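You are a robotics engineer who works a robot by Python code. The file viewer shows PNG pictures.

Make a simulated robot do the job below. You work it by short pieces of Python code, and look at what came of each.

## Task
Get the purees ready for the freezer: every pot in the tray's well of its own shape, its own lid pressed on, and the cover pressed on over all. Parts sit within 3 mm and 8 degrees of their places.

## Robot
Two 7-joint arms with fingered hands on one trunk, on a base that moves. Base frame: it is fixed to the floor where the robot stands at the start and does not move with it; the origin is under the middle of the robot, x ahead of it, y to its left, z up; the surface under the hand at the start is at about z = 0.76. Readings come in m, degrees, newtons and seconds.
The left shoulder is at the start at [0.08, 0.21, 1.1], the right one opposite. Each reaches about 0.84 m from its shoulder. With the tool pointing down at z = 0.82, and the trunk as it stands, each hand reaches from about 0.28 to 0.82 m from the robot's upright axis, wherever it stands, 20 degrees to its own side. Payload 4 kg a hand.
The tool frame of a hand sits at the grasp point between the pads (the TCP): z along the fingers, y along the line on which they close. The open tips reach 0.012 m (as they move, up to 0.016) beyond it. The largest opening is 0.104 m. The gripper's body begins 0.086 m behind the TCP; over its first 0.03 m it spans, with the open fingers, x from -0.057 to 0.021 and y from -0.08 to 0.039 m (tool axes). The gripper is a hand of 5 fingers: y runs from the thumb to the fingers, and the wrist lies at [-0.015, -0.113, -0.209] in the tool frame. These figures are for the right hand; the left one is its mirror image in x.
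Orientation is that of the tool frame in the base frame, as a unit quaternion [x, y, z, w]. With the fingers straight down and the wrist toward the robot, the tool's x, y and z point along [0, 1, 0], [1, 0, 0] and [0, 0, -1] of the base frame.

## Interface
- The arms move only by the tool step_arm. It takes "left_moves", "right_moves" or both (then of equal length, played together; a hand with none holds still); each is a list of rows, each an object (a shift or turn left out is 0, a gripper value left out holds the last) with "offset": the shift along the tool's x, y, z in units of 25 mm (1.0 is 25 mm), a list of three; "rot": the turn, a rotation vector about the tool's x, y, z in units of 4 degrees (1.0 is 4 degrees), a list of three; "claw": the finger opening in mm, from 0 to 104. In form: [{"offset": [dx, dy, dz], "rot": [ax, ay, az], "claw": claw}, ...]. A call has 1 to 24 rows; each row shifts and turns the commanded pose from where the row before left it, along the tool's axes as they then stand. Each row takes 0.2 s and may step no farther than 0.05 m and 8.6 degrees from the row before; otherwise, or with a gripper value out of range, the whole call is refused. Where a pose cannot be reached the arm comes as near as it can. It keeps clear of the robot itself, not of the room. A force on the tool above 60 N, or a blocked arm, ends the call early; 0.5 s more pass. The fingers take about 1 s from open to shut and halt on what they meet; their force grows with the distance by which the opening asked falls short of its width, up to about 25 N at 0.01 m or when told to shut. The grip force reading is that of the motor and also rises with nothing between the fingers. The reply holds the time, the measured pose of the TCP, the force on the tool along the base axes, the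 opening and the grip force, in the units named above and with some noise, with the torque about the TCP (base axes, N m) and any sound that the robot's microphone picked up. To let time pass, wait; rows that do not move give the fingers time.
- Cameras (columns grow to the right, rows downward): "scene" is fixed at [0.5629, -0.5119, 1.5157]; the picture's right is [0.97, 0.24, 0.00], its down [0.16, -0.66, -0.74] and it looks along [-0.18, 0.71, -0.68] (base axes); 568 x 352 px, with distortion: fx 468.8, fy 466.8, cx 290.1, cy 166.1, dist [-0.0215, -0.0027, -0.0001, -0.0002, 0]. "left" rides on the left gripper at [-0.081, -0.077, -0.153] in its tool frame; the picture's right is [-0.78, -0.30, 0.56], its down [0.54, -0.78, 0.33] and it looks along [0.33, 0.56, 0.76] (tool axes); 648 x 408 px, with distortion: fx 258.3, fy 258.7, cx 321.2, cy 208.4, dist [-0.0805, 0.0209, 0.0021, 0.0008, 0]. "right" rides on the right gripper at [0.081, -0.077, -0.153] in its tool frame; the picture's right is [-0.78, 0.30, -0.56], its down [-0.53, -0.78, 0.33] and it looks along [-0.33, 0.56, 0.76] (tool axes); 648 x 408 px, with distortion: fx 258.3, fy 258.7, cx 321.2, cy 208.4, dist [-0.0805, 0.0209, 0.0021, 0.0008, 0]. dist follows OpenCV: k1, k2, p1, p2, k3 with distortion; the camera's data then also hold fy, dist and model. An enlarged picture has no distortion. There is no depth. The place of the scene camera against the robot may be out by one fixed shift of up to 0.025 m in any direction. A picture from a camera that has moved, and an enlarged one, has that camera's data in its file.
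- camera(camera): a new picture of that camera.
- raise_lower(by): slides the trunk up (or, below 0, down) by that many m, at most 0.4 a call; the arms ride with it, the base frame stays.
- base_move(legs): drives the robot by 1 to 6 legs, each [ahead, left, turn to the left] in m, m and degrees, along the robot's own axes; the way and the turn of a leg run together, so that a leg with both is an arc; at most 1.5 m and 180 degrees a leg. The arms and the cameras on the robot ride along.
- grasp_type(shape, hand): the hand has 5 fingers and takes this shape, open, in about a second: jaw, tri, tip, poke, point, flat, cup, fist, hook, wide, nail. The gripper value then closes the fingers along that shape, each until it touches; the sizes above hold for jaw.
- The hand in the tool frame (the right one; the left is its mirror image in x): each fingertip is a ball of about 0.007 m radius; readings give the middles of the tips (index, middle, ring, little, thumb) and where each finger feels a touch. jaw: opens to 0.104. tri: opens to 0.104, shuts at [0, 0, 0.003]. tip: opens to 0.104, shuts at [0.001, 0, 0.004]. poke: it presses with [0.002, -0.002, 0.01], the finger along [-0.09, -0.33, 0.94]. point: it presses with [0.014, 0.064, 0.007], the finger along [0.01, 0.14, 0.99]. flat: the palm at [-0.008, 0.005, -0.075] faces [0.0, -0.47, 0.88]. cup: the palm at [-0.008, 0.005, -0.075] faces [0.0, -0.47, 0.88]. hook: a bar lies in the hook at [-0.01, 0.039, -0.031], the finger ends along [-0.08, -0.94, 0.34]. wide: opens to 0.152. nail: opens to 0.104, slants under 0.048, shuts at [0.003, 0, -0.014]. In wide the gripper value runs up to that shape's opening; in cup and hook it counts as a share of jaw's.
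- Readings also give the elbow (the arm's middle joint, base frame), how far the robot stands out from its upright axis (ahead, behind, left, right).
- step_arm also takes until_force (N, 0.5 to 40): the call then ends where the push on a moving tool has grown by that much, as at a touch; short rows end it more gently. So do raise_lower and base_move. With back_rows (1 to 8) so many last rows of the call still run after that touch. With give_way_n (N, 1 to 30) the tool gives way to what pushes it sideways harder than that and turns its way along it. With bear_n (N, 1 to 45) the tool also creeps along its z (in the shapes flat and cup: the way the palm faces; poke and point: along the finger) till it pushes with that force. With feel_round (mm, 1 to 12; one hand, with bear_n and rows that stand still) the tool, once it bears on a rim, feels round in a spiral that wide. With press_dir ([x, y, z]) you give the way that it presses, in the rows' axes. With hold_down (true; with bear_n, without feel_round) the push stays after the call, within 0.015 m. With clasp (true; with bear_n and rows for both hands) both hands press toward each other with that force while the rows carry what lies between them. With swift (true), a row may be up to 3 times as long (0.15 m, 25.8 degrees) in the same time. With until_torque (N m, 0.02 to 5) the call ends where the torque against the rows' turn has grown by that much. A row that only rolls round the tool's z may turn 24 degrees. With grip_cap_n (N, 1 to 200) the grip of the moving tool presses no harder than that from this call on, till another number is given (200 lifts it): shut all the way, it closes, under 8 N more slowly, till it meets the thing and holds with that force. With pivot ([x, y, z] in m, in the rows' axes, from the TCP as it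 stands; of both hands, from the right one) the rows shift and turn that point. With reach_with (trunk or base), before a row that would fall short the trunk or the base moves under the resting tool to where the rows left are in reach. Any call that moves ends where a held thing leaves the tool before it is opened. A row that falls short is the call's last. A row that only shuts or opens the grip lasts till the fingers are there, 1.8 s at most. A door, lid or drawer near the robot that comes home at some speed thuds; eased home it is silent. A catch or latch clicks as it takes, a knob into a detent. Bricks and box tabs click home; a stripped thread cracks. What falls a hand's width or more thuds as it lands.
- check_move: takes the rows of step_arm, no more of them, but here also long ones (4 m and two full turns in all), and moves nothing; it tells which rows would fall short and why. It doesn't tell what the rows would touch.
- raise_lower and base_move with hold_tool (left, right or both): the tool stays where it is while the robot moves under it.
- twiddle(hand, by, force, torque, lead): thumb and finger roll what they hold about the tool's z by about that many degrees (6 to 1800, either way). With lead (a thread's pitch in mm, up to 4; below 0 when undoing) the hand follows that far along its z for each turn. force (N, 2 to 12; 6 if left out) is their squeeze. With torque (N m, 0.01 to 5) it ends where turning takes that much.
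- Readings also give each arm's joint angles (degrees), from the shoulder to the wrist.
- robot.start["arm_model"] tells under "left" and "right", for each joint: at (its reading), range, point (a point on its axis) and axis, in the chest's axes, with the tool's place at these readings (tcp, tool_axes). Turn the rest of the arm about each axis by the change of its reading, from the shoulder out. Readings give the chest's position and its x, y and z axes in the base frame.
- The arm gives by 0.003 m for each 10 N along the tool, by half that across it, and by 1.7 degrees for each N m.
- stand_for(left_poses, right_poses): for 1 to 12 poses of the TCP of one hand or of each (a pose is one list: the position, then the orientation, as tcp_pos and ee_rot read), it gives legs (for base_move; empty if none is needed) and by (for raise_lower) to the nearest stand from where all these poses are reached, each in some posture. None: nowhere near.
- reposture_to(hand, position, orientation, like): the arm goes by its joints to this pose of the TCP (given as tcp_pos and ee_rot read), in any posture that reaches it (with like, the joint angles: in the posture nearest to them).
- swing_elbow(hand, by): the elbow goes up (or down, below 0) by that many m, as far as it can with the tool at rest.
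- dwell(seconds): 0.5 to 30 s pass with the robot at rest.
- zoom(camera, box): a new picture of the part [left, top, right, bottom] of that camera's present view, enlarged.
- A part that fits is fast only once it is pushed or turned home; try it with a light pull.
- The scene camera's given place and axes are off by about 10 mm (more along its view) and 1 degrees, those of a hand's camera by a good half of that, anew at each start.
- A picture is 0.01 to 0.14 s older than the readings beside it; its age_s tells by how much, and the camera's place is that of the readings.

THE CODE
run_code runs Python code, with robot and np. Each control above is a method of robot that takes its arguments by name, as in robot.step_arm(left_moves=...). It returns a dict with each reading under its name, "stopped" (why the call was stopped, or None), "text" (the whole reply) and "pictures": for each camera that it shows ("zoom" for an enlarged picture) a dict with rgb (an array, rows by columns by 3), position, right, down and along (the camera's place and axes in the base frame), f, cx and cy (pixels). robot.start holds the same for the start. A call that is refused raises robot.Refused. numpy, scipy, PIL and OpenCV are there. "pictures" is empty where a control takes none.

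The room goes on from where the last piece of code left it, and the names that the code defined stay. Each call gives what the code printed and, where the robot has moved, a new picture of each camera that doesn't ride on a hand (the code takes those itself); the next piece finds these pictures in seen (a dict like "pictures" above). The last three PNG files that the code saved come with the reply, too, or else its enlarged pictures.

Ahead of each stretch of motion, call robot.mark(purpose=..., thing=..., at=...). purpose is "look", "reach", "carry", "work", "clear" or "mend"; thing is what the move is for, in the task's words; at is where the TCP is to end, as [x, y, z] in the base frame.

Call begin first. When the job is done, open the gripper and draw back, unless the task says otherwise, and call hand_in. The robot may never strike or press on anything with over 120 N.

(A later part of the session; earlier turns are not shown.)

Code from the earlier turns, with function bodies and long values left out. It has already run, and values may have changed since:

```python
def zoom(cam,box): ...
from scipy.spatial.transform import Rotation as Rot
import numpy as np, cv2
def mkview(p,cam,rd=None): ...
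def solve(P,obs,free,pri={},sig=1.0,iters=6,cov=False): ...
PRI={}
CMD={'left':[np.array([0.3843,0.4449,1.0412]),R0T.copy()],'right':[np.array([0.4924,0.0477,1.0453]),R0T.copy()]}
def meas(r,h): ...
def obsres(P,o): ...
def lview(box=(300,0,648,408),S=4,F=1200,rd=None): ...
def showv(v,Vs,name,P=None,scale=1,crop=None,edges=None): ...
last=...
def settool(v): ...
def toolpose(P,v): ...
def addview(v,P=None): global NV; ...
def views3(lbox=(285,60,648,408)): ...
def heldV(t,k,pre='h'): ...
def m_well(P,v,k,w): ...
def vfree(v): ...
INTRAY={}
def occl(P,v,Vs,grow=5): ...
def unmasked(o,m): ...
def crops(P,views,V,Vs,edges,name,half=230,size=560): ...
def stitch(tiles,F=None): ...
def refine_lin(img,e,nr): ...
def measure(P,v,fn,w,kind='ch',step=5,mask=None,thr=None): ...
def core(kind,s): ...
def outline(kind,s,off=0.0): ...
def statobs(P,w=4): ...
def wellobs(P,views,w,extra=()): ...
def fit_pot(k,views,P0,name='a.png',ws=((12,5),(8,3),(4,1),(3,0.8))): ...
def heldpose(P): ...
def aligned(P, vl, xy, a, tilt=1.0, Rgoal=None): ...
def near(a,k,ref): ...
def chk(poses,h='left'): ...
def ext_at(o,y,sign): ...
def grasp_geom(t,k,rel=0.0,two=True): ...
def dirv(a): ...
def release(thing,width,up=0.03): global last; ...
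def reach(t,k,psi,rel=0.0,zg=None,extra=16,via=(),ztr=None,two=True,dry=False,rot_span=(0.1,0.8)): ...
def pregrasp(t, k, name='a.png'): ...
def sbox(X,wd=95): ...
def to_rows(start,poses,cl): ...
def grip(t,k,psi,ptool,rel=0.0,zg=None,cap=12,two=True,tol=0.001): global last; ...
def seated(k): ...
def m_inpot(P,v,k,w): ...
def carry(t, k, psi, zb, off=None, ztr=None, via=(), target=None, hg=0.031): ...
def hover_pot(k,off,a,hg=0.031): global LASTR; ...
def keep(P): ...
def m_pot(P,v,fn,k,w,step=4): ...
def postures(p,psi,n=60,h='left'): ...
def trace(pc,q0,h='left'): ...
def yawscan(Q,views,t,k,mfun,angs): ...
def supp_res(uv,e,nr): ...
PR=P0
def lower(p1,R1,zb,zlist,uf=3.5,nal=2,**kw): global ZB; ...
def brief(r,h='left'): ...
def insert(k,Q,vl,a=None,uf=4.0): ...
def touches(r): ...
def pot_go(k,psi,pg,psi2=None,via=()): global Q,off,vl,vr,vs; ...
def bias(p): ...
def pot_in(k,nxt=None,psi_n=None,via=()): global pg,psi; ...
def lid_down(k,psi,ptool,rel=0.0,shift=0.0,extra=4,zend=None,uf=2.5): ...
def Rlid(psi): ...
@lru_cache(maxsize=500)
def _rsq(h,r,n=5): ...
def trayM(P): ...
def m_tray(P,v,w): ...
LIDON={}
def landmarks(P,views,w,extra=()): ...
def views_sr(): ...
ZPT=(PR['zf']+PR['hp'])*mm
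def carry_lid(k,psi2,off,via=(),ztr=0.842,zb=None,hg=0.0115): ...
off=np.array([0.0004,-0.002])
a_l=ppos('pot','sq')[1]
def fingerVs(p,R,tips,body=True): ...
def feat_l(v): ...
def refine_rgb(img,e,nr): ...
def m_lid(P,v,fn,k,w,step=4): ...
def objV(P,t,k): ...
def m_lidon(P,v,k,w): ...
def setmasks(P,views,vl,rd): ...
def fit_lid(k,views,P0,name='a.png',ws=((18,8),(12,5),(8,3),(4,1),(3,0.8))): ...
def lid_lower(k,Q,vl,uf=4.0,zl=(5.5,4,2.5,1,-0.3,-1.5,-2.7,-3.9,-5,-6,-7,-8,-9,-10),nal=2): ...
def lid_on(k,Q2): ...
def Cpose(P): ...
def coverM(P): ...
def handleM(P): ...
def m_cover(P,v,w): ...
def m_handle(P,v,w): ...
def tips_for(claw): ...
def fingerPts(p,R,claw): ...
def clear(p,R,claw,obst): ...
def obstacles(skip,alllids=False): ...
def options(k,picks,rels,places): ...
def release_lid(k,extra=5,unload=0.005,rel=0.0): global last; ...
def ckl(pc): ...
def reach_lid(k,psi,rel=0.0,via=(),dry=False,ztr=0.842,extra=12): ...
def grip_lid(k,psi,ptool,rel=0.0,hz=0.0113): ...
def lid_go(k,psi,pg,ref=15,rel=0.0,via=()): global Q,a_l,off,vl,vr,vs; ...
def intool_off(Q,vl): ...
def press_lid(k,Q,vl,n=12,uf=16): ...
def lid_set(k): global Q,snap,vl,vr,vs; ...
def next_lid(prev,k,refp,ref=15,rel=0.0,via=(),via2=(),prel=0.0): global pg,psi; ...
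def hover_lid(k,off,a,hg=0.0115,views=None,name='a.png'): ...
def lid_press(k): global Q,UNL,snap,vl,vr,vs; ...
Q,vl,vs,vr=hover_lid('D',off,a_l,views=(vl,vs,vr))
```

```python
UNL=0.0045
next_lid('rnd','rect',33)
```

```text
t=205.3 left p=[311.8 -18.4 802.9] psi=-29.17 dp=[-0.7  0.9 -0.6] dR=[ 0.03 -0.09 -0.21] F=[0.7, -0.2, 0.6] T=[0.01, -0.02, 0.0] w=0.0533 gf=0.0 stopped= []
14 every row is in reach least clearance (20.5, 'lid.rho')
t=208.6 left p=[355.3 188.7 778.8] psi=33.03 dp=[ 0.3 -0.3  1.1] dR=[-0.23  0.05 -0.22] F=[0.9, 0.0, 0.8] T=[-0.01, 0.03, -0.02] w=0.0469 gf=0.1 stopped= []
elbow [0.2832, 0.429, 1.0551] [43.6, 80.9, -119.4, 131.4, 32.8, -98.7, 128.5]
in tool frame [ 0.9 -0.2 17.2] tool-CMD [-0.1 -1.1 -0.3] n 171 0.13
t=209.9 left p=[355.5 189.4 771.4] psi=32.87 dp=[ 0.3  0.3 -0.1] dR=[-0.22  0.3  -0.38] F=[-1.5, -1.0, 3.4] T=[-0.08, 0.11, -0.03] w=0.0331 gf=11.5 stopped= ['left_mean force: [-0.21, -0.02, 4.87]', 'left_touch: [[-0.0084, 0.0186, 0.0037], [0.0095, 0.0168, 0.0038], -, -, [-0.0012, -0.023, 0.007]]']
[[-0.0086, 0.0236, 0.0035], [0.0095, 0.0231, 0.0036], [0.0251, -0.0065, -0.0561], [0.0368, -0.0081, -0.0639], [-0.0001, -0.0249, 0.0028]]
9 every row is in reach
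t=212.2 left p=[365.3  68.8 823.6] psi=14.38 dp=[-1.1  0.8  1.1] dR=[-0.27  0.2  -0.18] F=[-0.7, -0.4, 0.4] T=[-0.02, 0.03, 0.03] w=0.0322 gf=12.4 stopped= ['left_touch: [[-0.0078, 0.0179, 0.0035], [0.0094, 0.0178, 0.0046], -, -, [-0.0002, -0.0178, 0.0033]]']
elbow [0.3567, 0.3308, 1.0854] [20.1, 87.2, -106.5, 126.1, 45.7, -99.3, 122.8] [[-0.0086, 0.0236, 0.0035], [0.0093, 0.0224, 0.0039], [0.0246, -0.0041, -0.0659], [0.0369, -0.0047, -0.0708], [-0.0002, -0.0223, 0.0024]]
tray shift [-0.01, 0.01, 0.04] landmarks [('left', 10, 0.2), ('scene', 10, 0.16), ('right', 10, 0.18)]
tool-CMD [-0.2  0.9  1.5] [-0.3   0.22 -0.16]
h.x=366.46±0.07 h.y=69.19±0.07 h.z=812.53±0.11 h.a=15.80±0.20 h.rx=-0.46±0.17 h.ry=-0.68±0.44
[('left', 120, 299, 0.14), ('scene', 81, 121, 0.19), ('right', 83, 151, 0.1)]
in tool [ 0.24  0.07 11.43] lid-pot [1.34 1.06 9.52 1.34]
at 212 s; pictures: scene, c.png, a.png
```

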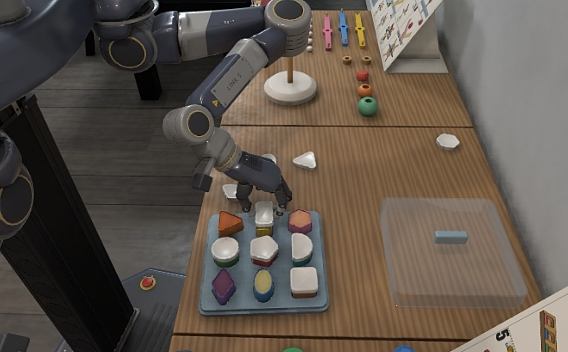

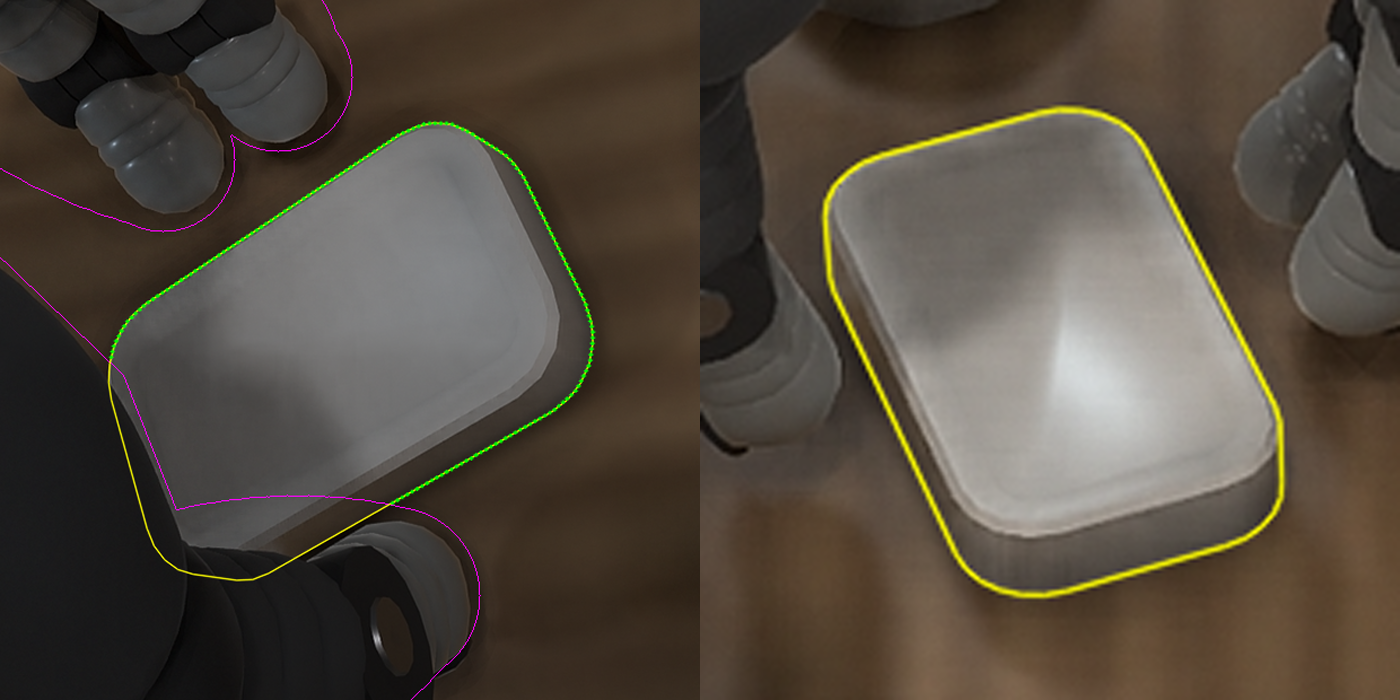

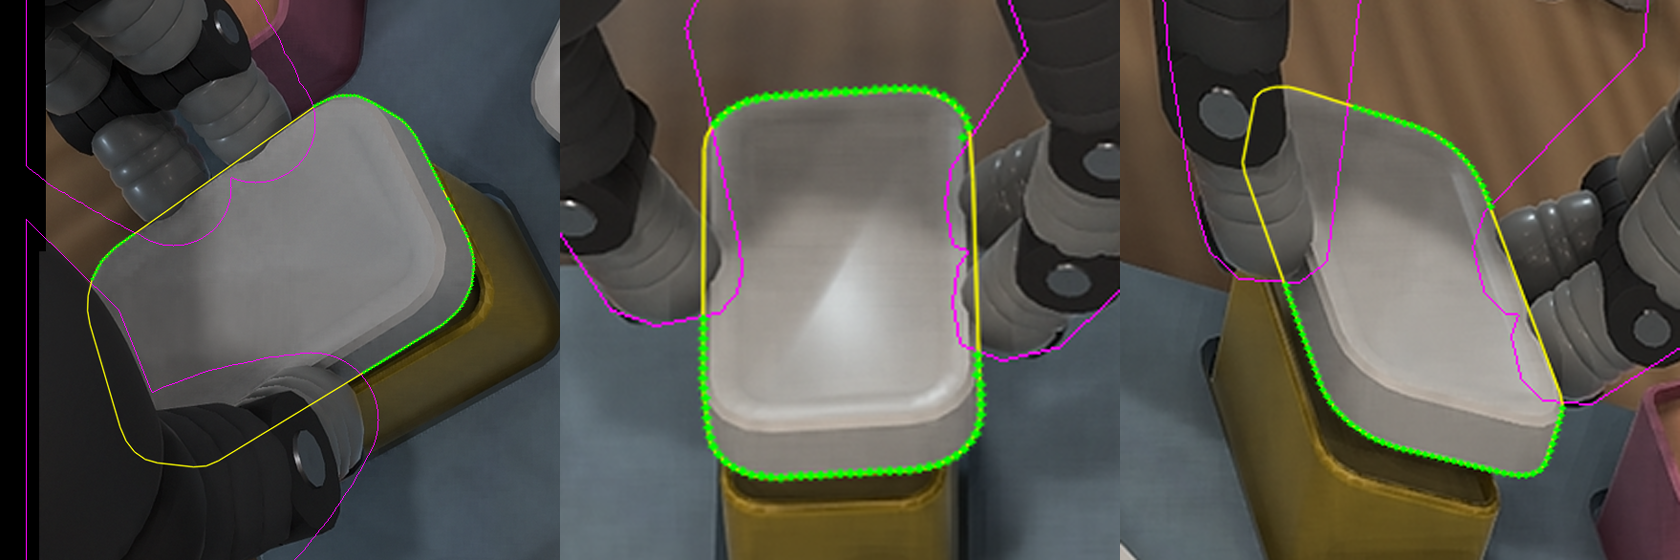

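```python
ok=lid_set('rect')
```

```text
t=215.1 left p=[365.6  67.1 808.5] psi=13.07 dp=[0. 0. 0.] dR=[-0.13 -0.04 -0.14] F=[-1.1, 0.4, 0.8] T=[-0.01, 0.03, 0.05] w=0.0312 gf=11.9 stopped=stopped in row 12 (left hand): the force on the tool changed by as much as was asked; the  ['left_touch: [[-0.0091, 0.018, 0.004], [0.0089, 0.0184, 0.004], -, -, [0.0015, -0.0178, 0.0037]]']
base of held thing at z = 797.2
lid base - rim -5.8
tray shift [0.02, -0.02, -0.01] landmarks [('left', 9, 0.19), ('scene', 9, 0.15), ('right', 9, 0.19)]
tool-CMD [ 0.7 -0.7 -0.1] [-0.16  0.   -0.06]
h.x=365.81±0.07 h.y=67.75±0.07 h.z=797.14±0.11 h.a=13.69±0.18 h.rx=0.02±0.17 h.ry=0.36±0.43
[('left', 132, 299, 0.11), ('scene', 82, 121, 0.17), ('right', 85, 147, 0.07)]
in tool [ 0.55  0.06 11.46] lid-pot [ 0.74 -0.57 -5.87 -0.75]
t=217.7 left p=[366.7  66.2 805.5] psi=13.07 dp=[ 1.  -0.9  6.5] dR=[-0.16 -0.45 -0.14] F=[-1.9, 0.5, 15.3] T=[-0.05, -0.01, 0.06] w=0.032 gf=12.2 stopped= ['left_touch: [[-0.0095, 0.0178, 0.0041], [0.0091, 0.017, 0.0029], -, -, [0.0007, -0.019, 0.003]]', 'heard: snap']
tray shift [0.01, 0.0, -0.0] landmarks [('left', 9, 0.18), ('scene', 9, 0.15), ('right', 9, 0.19)]
tool-CMD [ 0.6 -0.1  0.3] [-0.22 -0.42 -0.08]
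h.x=366.05±0.07 h.y=67.57±0.07 h.z=796.93±0.11 h.a=14.29±0.18 h.rx=0.08±0.17 h.ry=0.21±0.45
[('left', 125, 303, 0.12), ('scene', 80, 121, 0.19), ('right', 81, 147, 0.07)]
in tool [ 0.6  -0.36  8.39] lid-pot [ 0.98 -0.75 -6.08 -0.15]
SNAP
at 218 s; pictures: scene, a.png, b.png
```

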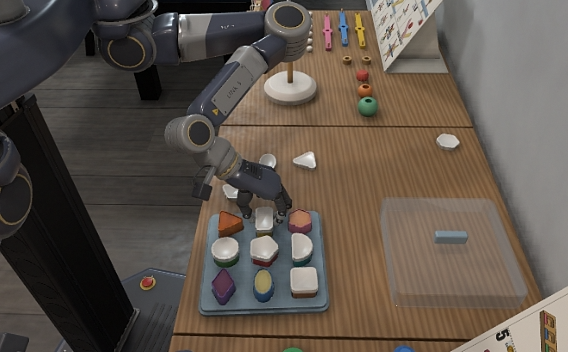

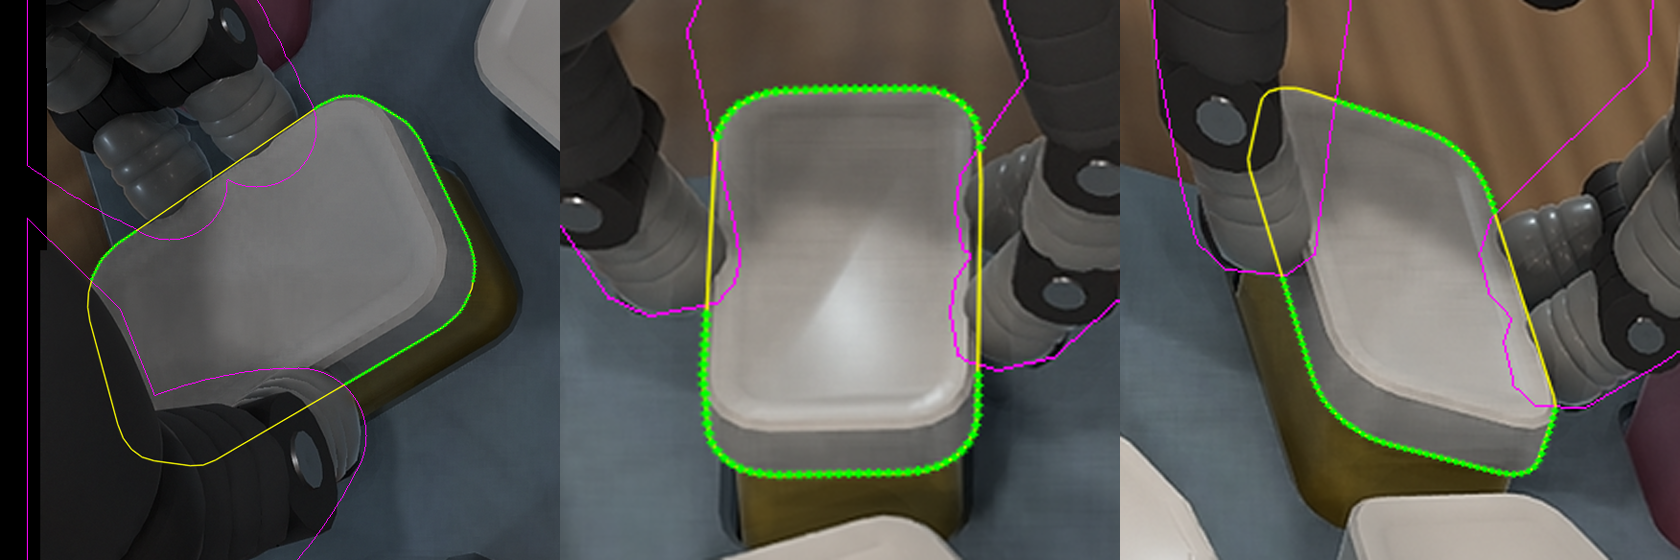

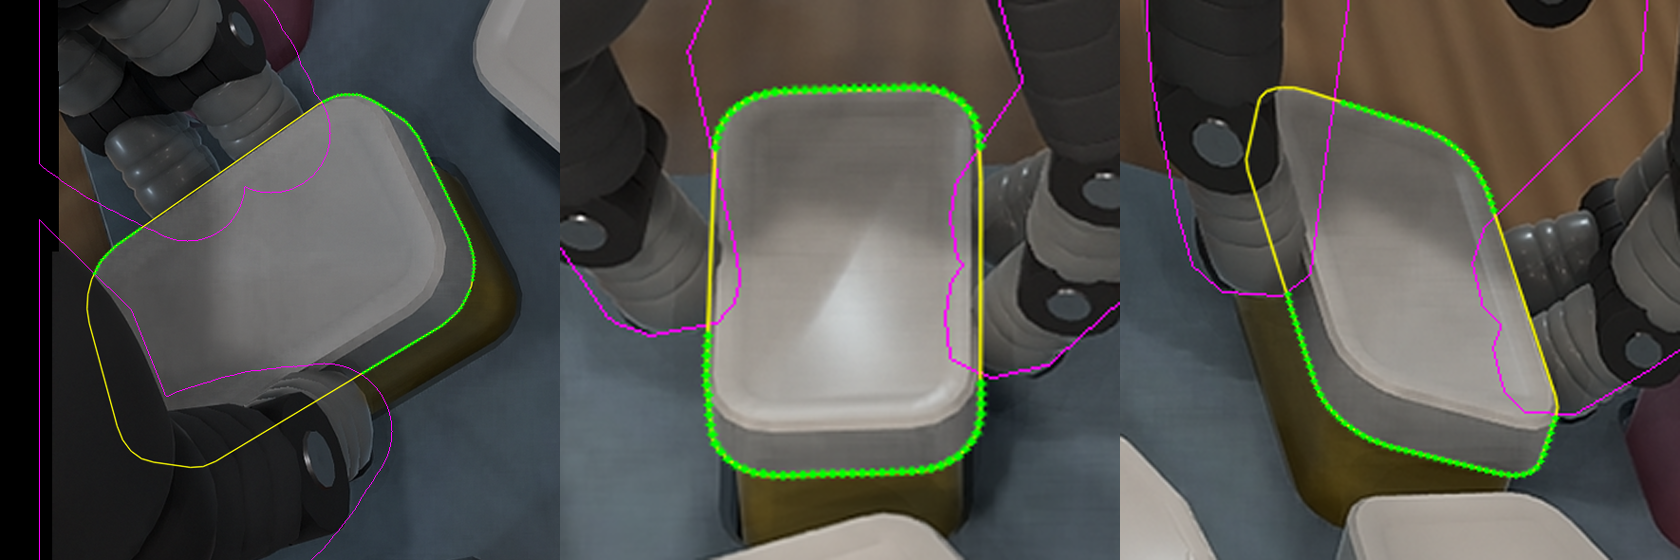

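```python
next_lid('rect','hex',28)
```

```text
t=218.5 left p=[365.1  67.6 804.8] psi=13.07 dp=[-0.6  0.5  0.3] dR=[-0.13 -0.04 -0.14] F=[0.4, 0.4, -0.2] T=[0.0, -0.02, 0.01] w=0.0372 gf=0.2 stopped= []
20 every row is in reach least clearance (22.5, 'lid.rect')
t=223.7 left p=[735.6 433.2 776.2] psi=27.33 dp=[ 0.2 -2.7 -1.5] dR=[-0.07  0.03 -0.57] F=[-0.6, 0.3, -0.2] T=[0.0, 0.01, 0.01] w=0.0609 gf=0.1 stopped= []
elbow [0.3292, 0.3714, 1.0435] [29.6, 79.7, -94.7, 21.4, 73.1, -43.2, 28.5]
in tool frame [ 2.  -0.3 16.8] tool-CMD [ 0.4 -2.  -0.7] n 173 0.18
t=225.1 left p=[735.1 434.4 771.9] psi=27.33 dp=[-0.4 -1.5  0.4] dR=[-0.27  0.15 -0.57] F=[-0.9, -0.4, 1.9] T=[-0.06, 0.09, -0.03] w=0.0464 gf=12.6 stopped= ['left_mean force: [-0.52, -0.45, 2.72]', 'left_touch: [[-0.0093, 0.0238, 0.004], [0.0092, 0.0236, 0.0031], -, -, [-0.0004, -0.0301, 0.0049]]']
[[-0.0092, 0.0284, 0.0038], [0.0085, 0.0292, 0.0045], [0.0249, -0.0075, -0.0571], [0.0362, -0.0082, -0.0634], [0.0008, -0.0326, 0.0033]]
20 every row is in reach
t=230.1 left p=[436.7  88.5 822.3] psi=15.27 dp=[ 0.6  2.7 -0.2] dR=[-0.03  0.15 -0.08] F=[-0.1, -0.1, 0.0] T=[-0.01, -0.03, 0.01] w=0.0454 gf=12.0 stopped= ['left_touch: [[-0.0086, 0.0239, 0.0039], [0.0082, 0.0241, 0.0041], -, -, [0.0004, -0.0268, 0.0029]]']
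elbow [0.3371, 0.3651, 1.1022] [27.2, 89.0, -106.4, 116.4, 45.0, -88.2, 110.9] [[-0.0095, 0.028, 0.0042], [0.0089, 0.0286, 0.004], [0.0257, -0.0043, -0.0657], [0.0367, -0.0047, -0.0714], [-0.0009, -0.0318, 0.003]]
tray shift [-0.02, 0.05, -0.02] landmarks [('left', 6, 0.16), ('scene', 10, 0.16), ('right', 10, 0.19)]
tool-CMD [0.1 2.6 0.2] [-0.03  0.08 -0.12]
h.x=435.29±0.09 h.y=87.69±0.08 h.z=810.15±0.11 h.a=15.87±0.34 h.rx=1.15±0.19 h.ry=0.26±0.39
[('left', 125, 290, 0.1), ('scene', 85, 121, 0.19), ('right', 76, 128, 0.09)]
in tool [-0.44 -1.34 12.5 ] lid-pot [0.51 1.48 7.15 0.53]
at 230 s; pictures: scene, c.png, a.png
```

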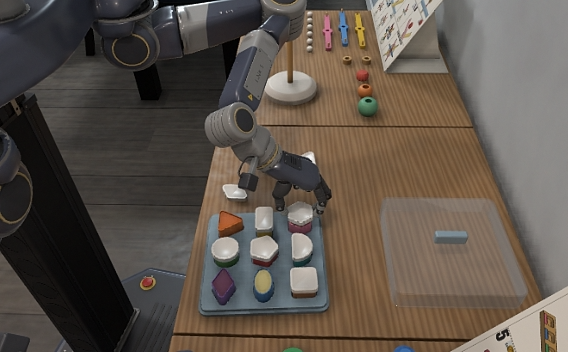

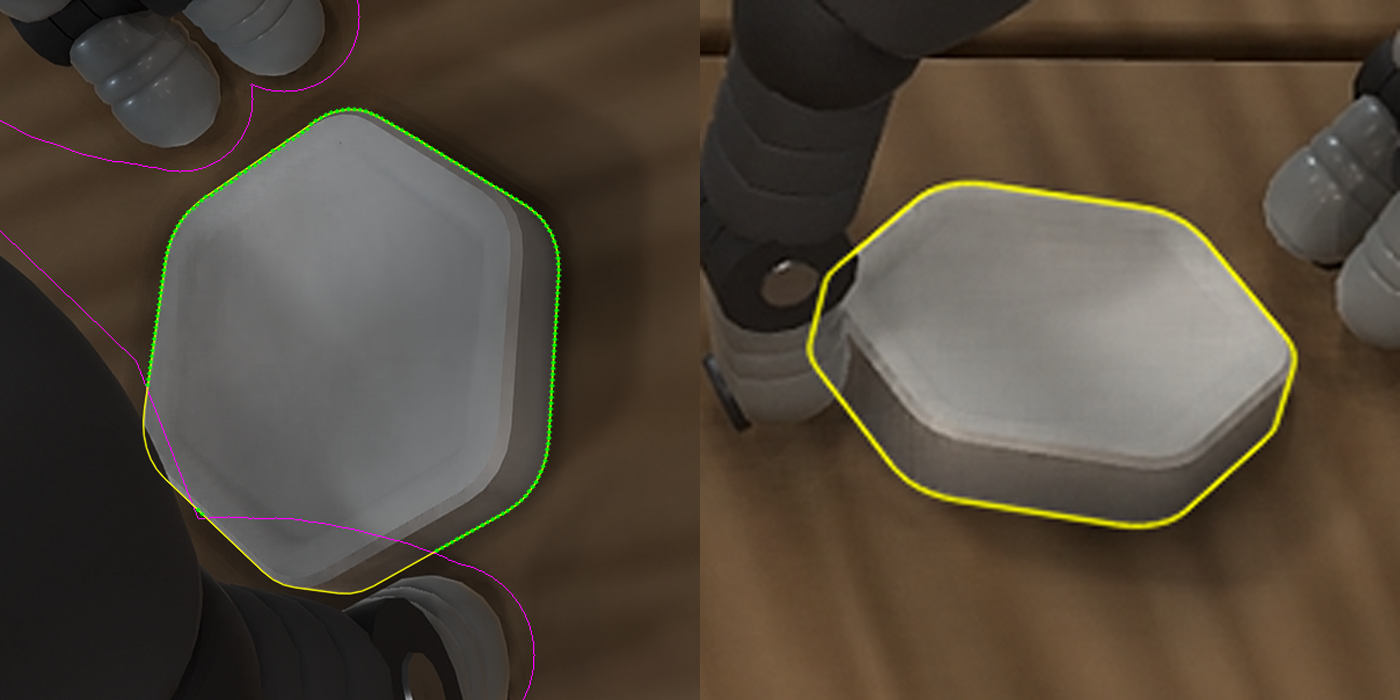

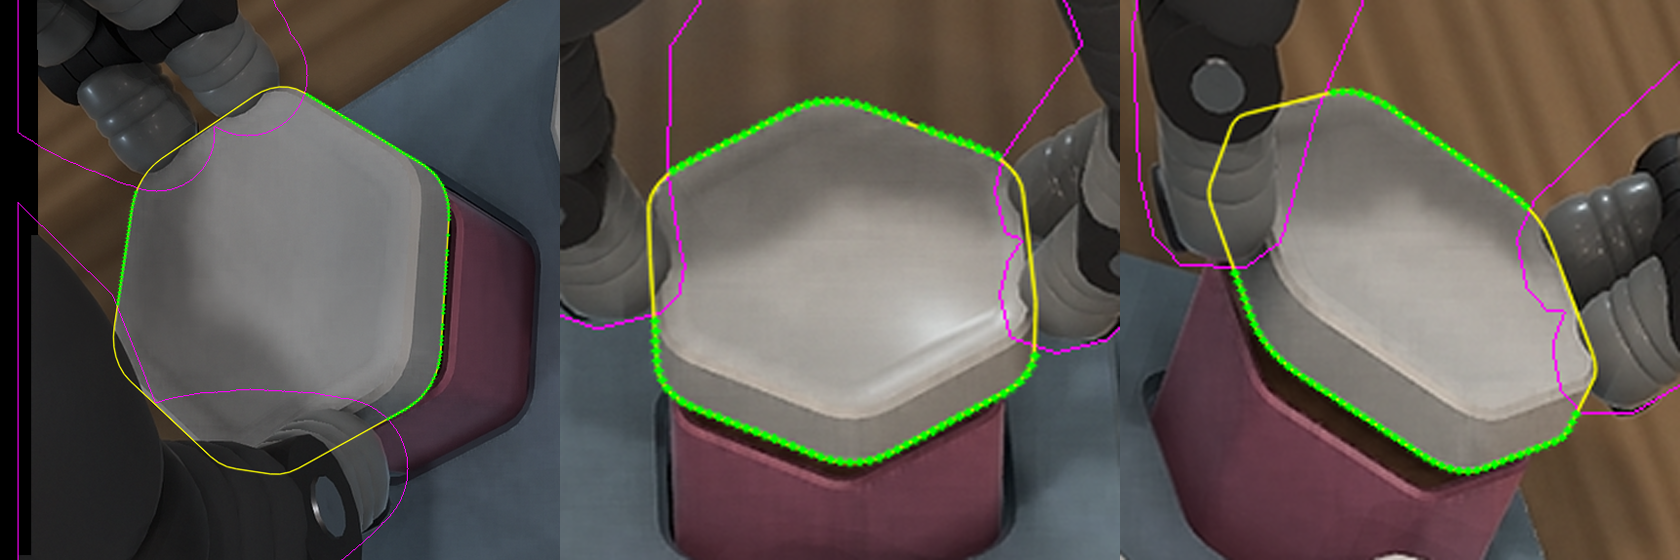

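```python
ok=lid_set('hex')
```

```text
t=233.6 left p=[433.6  86.4 810.6] psi=14.64 dp=[0. 0. 0.] dR=[-0.11  0.29 -0.2 ] F=[0.0, -0.5, 1.7] T=[0.05, 0.01, 0.02] w=0.0443 gf=11.9 stopped=stopped in row 14 (left hand): the force on the tool changed by as much as was asked; the  ['left_touch: [[-0.0077, 0.024, 0.0038], [0.0083, 0.0239, 0.0044], -, -, [0.0001, -0.0272, 0.0027]]']
base of held thing at z = 798.3
lid base - rim -4.7
tray shift [-0.0, 0.02, -0.0] landmarks [('left', 6, 0.15), ('scene', 9, 0.16), ('right', 10, 0.19)]
tool-CMD [-0.5 -0.8 -1. ] [-0.09  0.25 -0.15]
h.x=434.20±0.07 h.y=85.86±0.07 h.z=797.09±0.11 h.a=14.48±0.27 h.rx=0.28±0.18 h.ry=-0.05±0.35
[('left', 142, 290, 0.09), ('scene', 87, 120, 0.16), ('right', 77, 125, 0.11)]
in tool [-0.03 -1.27 12.64] lid-pot [-0.53 -0.36 -5.92 -0.84]
t=236.2 left p=[436.9  86.2 805. ] psi=14.65 dp=[ 1.7 -0.1  4.9] dR=[-0.21 -0.21 -0.2 ] F=[-1.4, 1.1, 14.9] T=[-0.01, 0.0, 0.01] w=0.0447 gf=12.2 stopped= ['left_touch: [[-0.0094, 0.0245, 0.0034], [0.009, 0.0243, 0.0038], -, -, [0.0004, -0.0276, 0.0032]]', 'heard: snap']
tray shift [0.01, -0.0, -0.01] landmarks [('left', 6, 0.15), ('scene', 9, 0.15), ('right', 9, 0.18)]
tool-CMD [ 0.7 -0.5 -0.2] [-0.19 -0.23 -0.18]
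h.x=434.94±0.09 h.y=85.49±0.08 h.z=796.96±0.12 h.a=14.67±0.35 h.rx=0.25±0.21 h.ry=0.16±0.40
[('left', 129, 293, 0.09), ('scene', 84, 120, 0.1), ('right', 69, 125, 0.13)]
in tool [ 0.1  -1.18  8.97] lid-pot [ 0.24 -0.73 -6.05 -0.65]
SNAP
at 236 s; pictures: scene, a.png, b.png
```

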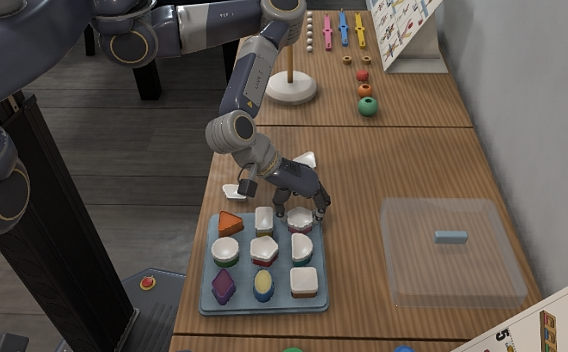

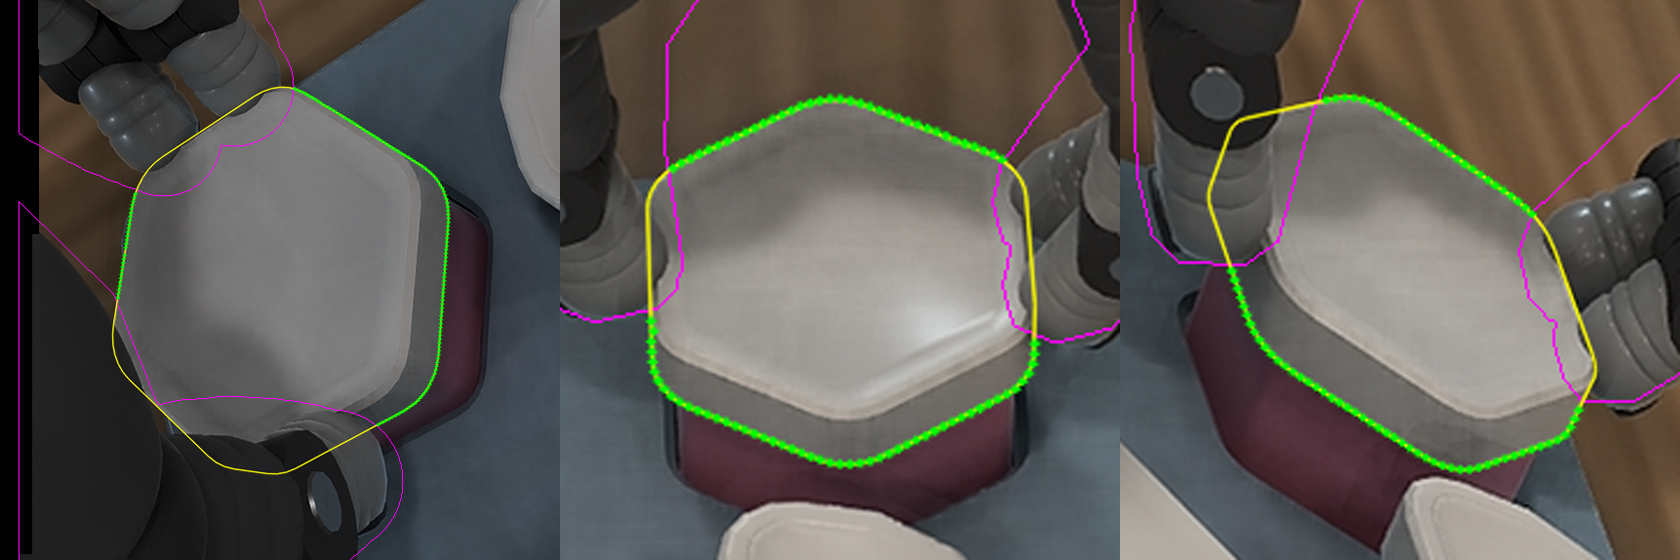

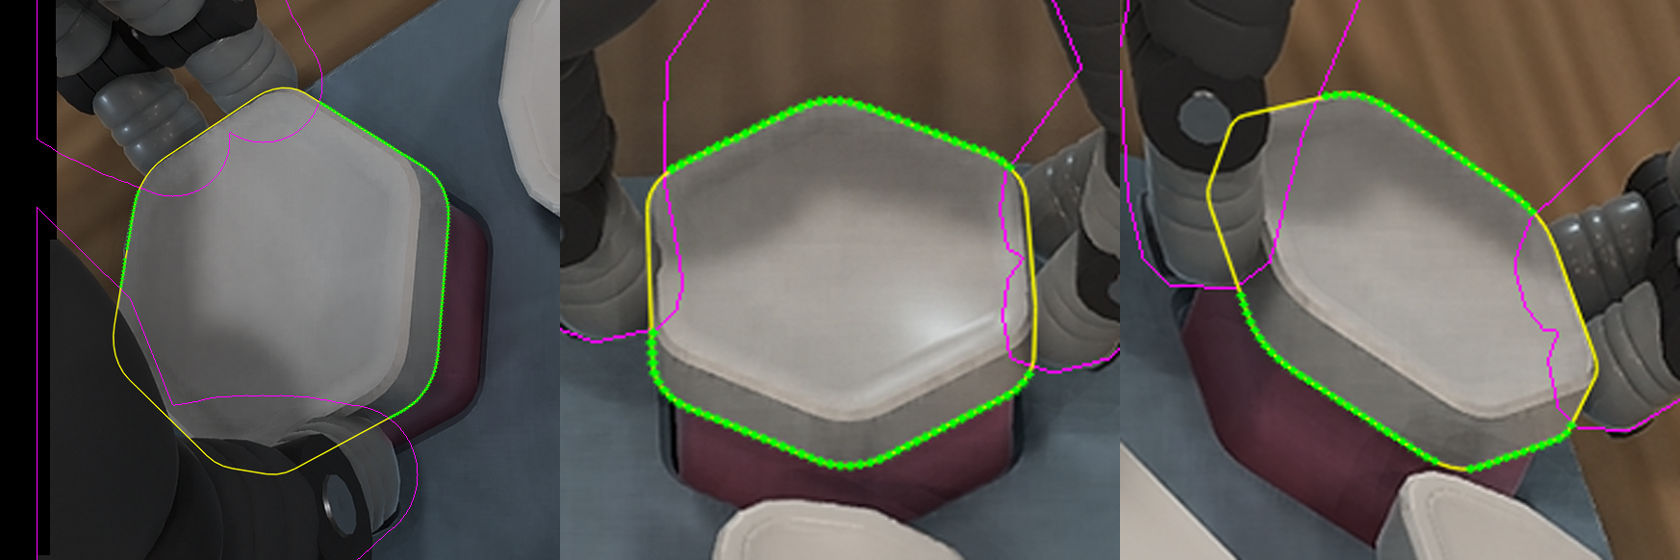

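```python
pc_=CMD['left'][0]
options('tri',(-42,78),(0,),(15,))
options('tri',(18,),(180,),(-45,75))
options('ov',(12,),(0,),(15,))
options('rho',(37,),(-31,),(-16,))
options('rho',(-80,),(31,),(45,))
options('rho',(-20,),(90,),(-75,105))
options('rho',(68,-112),(0,),(15,))
```

```text
pick tri rel 0 -41.9 w 50 [(45.6, 'lid.ov'), (101.8, 'tray'), (125.7, 'lid.hex')] every row is in reach
 pick tri rel 0 78.1 w 50 [(48.2, 'lid.ov'), (118.5, 'tray'), (127.0, 'lid.rho')] every row is in reach
 place tri rel 0 15.1 [(1.7, 'lid.rect'), (5.9, 'pot.rect'), (13.0, 'tray')] every row is in reach
 pick tri rel 180 18.1 w 53 [(14.6, 'lid.ov'), (114.8, 'lid.rho'), (146.1, 'tray')] every row is in reach
 place tri rel 180 -44.9 [(3.5, 'lid.rnd'), (7.5, 'pot.rnd'), (12.9, 'tray')] every row is in reach
 place tri rel 180 75.1 [(4.3, 'lid.rnd'), (7.6, 'pot.rnd'), (12.9, 'tray')] left hand would fall short: row 3 (row 3: joint 1, 6 at its end (1 is at th
 pick ov rel 0 12.4 w 40 [(12.8, 'lid.tri'), (66.8, 'lid.rho'), (138.5, 'tray')] every row is in reach
 place ov rel 0 14.0 [(4.0, 'lid.sq'), (6.5, 'LID.rho'), (8.2, 'pot.sq')] every row is in reach
 pick rho rel -31 37.2 w 43 [(36.3, 'lid.ov'), (41.4, 'tray'), (55.4, 'pot.tri')] every row is in reach
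 place rho rel -31 -16.3 [(6.2, 'LID.ov'), (10.3, 'pot.ov'), (13.1, 'tray')] every row is in reach
 pick rho rel 31 -80.8 w 43 [(16.0, 'tray'), (25.4, 'pot.tri'), (46.4, 'lid.rect')] every row is in reach
 place rho rel 31 45.7 [(7.3, 'LID.ov'), (11.6, 'pot.ov'), (13.1, 'tray')] every row is in reach
 pick rho rel 90 -21.8 w 64 [(21.5, 'tray'), (32.8, 'lid.rect'), (35.2, 'pot.rect')] left hand would fall short: row 3, 4 (row 3: the arm would meet the robot's
 place rho rel 90 -75.3 [(-7.1, 'lid.rnd'), (-3.1, 'pot.rnd'), (12.8, 'tray')] every row is in reach
 place rho rel 90 104.7 [(-4.4, 'lid.rnd'), (0.6, 'pot.rnd'), (12.8, 'tray')] every row is in reach
 pick rho rel 0 68.2 w 43 [(25.4, 'tray'), (36.9, 'lid.ov'), (40.0, 'pot.tri')] left hand would fall short: row 3, 4 (row 3: joint 6, 7 at its end (1 is at
 pick rho rel 0 -111.8 w 43 [(19.9, 'tray'), (27.0, 'pot.tri'), (40.3, 'lid.ov')] every row is in reach
 place rho rel 0 14.7 [(6.3, 'LID.ov'), (10.7, 'pot.ov'), (13.0, 'tray')] every row is in reach
at 236 s; pictures: scene
```

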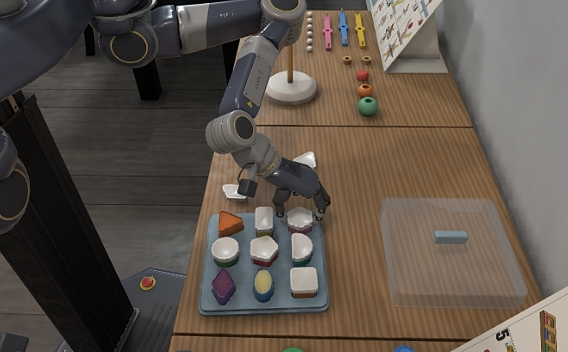

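```python
next_lid('hex','tri',78)
```

```text
t=237.0 left p=[435.4  87.3 804.1] psi=14.64 dp=[ 0.2  1.  -1.5] dR=[-0.18  0.2  -0.2 ] F=[0.1, -0.8, 0.1] T=[0.0, 0.03, 0.05] w=0.0519 gf=0.1 stopped= []
14 every row is in reach least clearance (21.9, 'lid.hex')
t=240.2 left p=[408.2 299.8 775.2] psi=77.83 dp=[ 0.8  1.5 -2.5] dR=[-0.26  0.05 -0.29] F=[0.0, 0.7, 0.0] T=[0.0, -0.02, 0.01] w=0.0606 gf=0.1 stopped= []
elbow [0.2615, 0.4497, 1.0917] [49.0, 88.0, -114.7, 110.5, 56.2, -98.6, 144.9]
in tool frame [ 1.1 -6.5 14.5] tool-CMD [ 1.4  1.3 -2.9] n 187 0.13
t=242.3 left p=[406.8 295.7 772.9] psi=77.71 dp=[-0.6 -2.8  1.4] dR=[-0.37  0.06 -0.4 ] F=[-0.6, -1.3, 3.1] T=[-0.07, 0.03, -0.01] w=0.0416 gf=12.2 stopped= ['left_mean force: [0.27, -0.14, 1.61]', 'left_touch: [[-0.0049, 0.0159, 0.0033], [0.0084, 0.0277, 0.0053], -, -, [0.0, -0.0295, 0.0041]]']
[[-0.0097, 0.0188, 0.0039], [0.0086, 0.0309, 0.0046], [0.0251, -0.0067, -0.0577], [0.036, -0.0078, -0.0638], [-0.0001, -0.0315, 0.0032]]
14 every row is in reach
t=244.6 left p=[351.7 173.6 842.1] psi=43.84 dp=[0. 0. 0.] dR=[-8.000e-02 -2.000e-02  2.873e+01] F=[0.1, 0.4, -0.8] T=[-0.03, -0.01, 0.0] w=0.0129 gf=0.0 stopped=stopped in row 10 (left hand): the held thing left the tool; the commanded pose is now the []
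elbow [0.3214, 0.3799, 1.1404] [31.4, 99.0, -106.4, 131.8, 63.4, -103.2, 144.6] [[-0.0085, 0.0102, 0.0042], [0.0081, 0.0166, 0.0038], [0.0247, -0.0067, -0.0552], [0.0365, -0.0073, -0.0616], [0.0, -0.0164, 0.0031]]
at 245 s; pictures: scene, c.png
```

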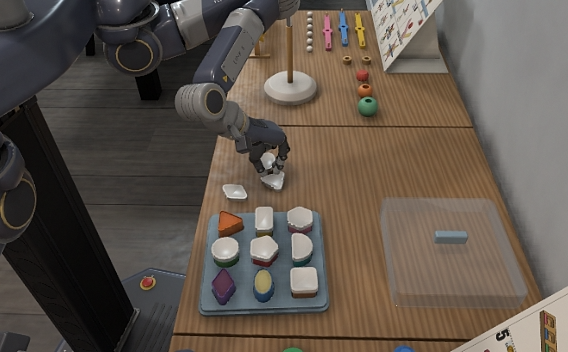

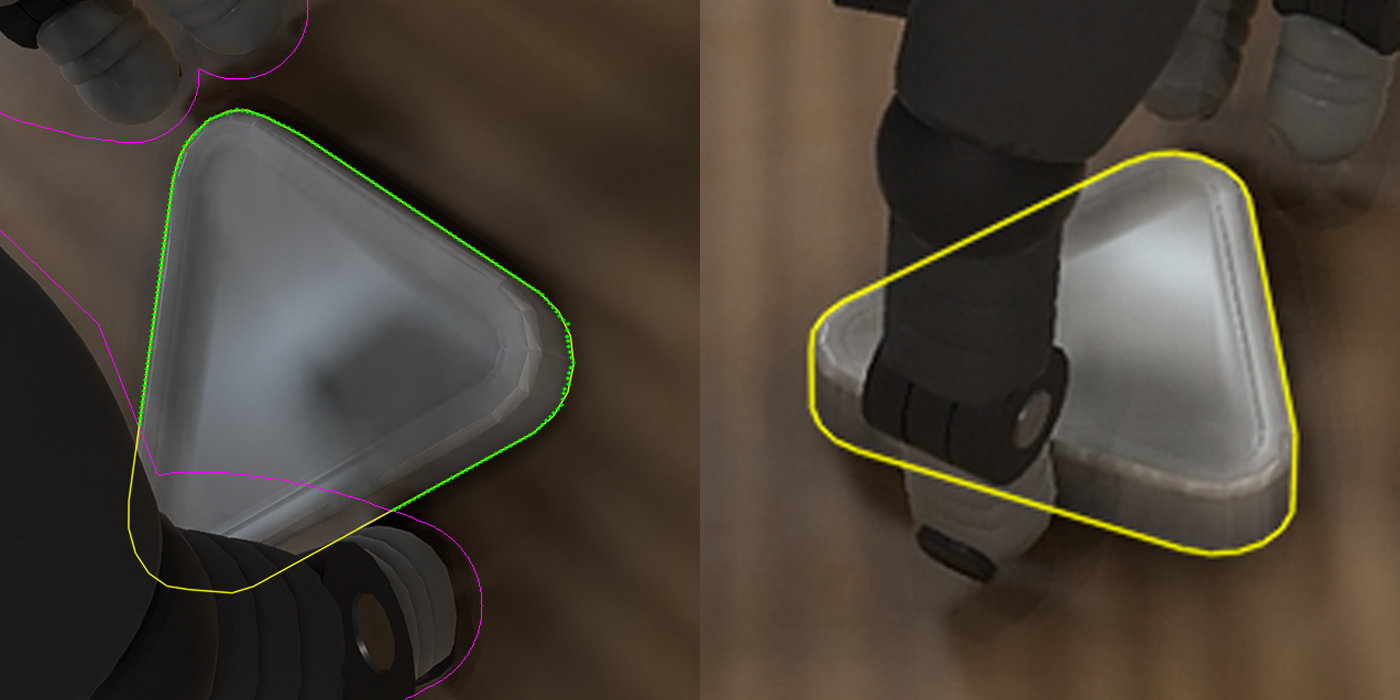

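```python
print(last['text'])
pm,Rm=meas(last,'left'); CMD['left']=[pm,Rm]
vs=mkview(zoom('scene',[225,150,320,209]),'scene'); showv(vs,[],'a.png',scale=2)
vl=lview((285,130,560,408),4,1100); showv(vl,[],'b.png')
```

```text
t: 244.6
left_tcp_pos: [0.3517, 0.1736, 0.8421]
left_ee_rot: [0.392, 0.92, 0.01, 0.005]
left_force: [0.1, 0.4, -0.8]
left_torque: [-0.03, -0.01, 0.0]
left_gripper_width: 0.0129
left_gripper_force: 0.0
left_shape: tri
left_fingertips: [[-0.0085, 0.0102, 0.0042], [0.0081, 0.0166, 0.0038], [0.0247, -0.0067, -0.0552], [0.0365, -0.0073, -0.0616], [0.0, -0.0164, 0.0031]]
left_joint angles: [31.4, 99.0, -106.4, 131.8, 63.4, -103.2, 144.6]
left_elbow: [0.3214, 0.3799, 1.1404]
right_tcp_pos: [0.4002, -0.3591, 0.971]
right_ee_rot: [0.261, 0.965, -0.002, 0.001]
right_force: [0.8, 0.8, -0.3]
right_torque: [-0.03, 0.02, 0.02]
right_gripper_width: 0.1039
right_gripper_force: 0.1
right_shape: jaw
right_fingertips: [[0.0054, 0.0578, 0.0028], [-0.0116, 0.0595, 0.0039], [-0.0279, 0.0591, 0.0001], [-0.0428, 0.0575, -0.0189], [0.0, -0.0588, 0.0019]]
right_joint angles: [83.7, 81.1, -60.9, 92.8, 110.9, -95.1, -46.3]
right_elbow: [0.096, -0.5051, 1.0311]
left joints allow a turn about the tool's z of: [20.0, -30.0]
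trunk travel left (down, up): [-0.466, 0.374]
robot x, y, heading: [0.0037, 0.0029, 0.1]
stands out: [0.476, 0.27, 0.451, 0.561]
chest position: [0.0024, 0.0006, 1.0881]
chest axes: [[1.0, 0.0, -0.002], [0.0, 1.0, -0.0003], [0.002, 0.0003, 1.0]]
stopped in row 10 (left hand): the held thing left the tool; the commanded pose is now the measured one
at 245 s; pictures: a.png, b.png
```

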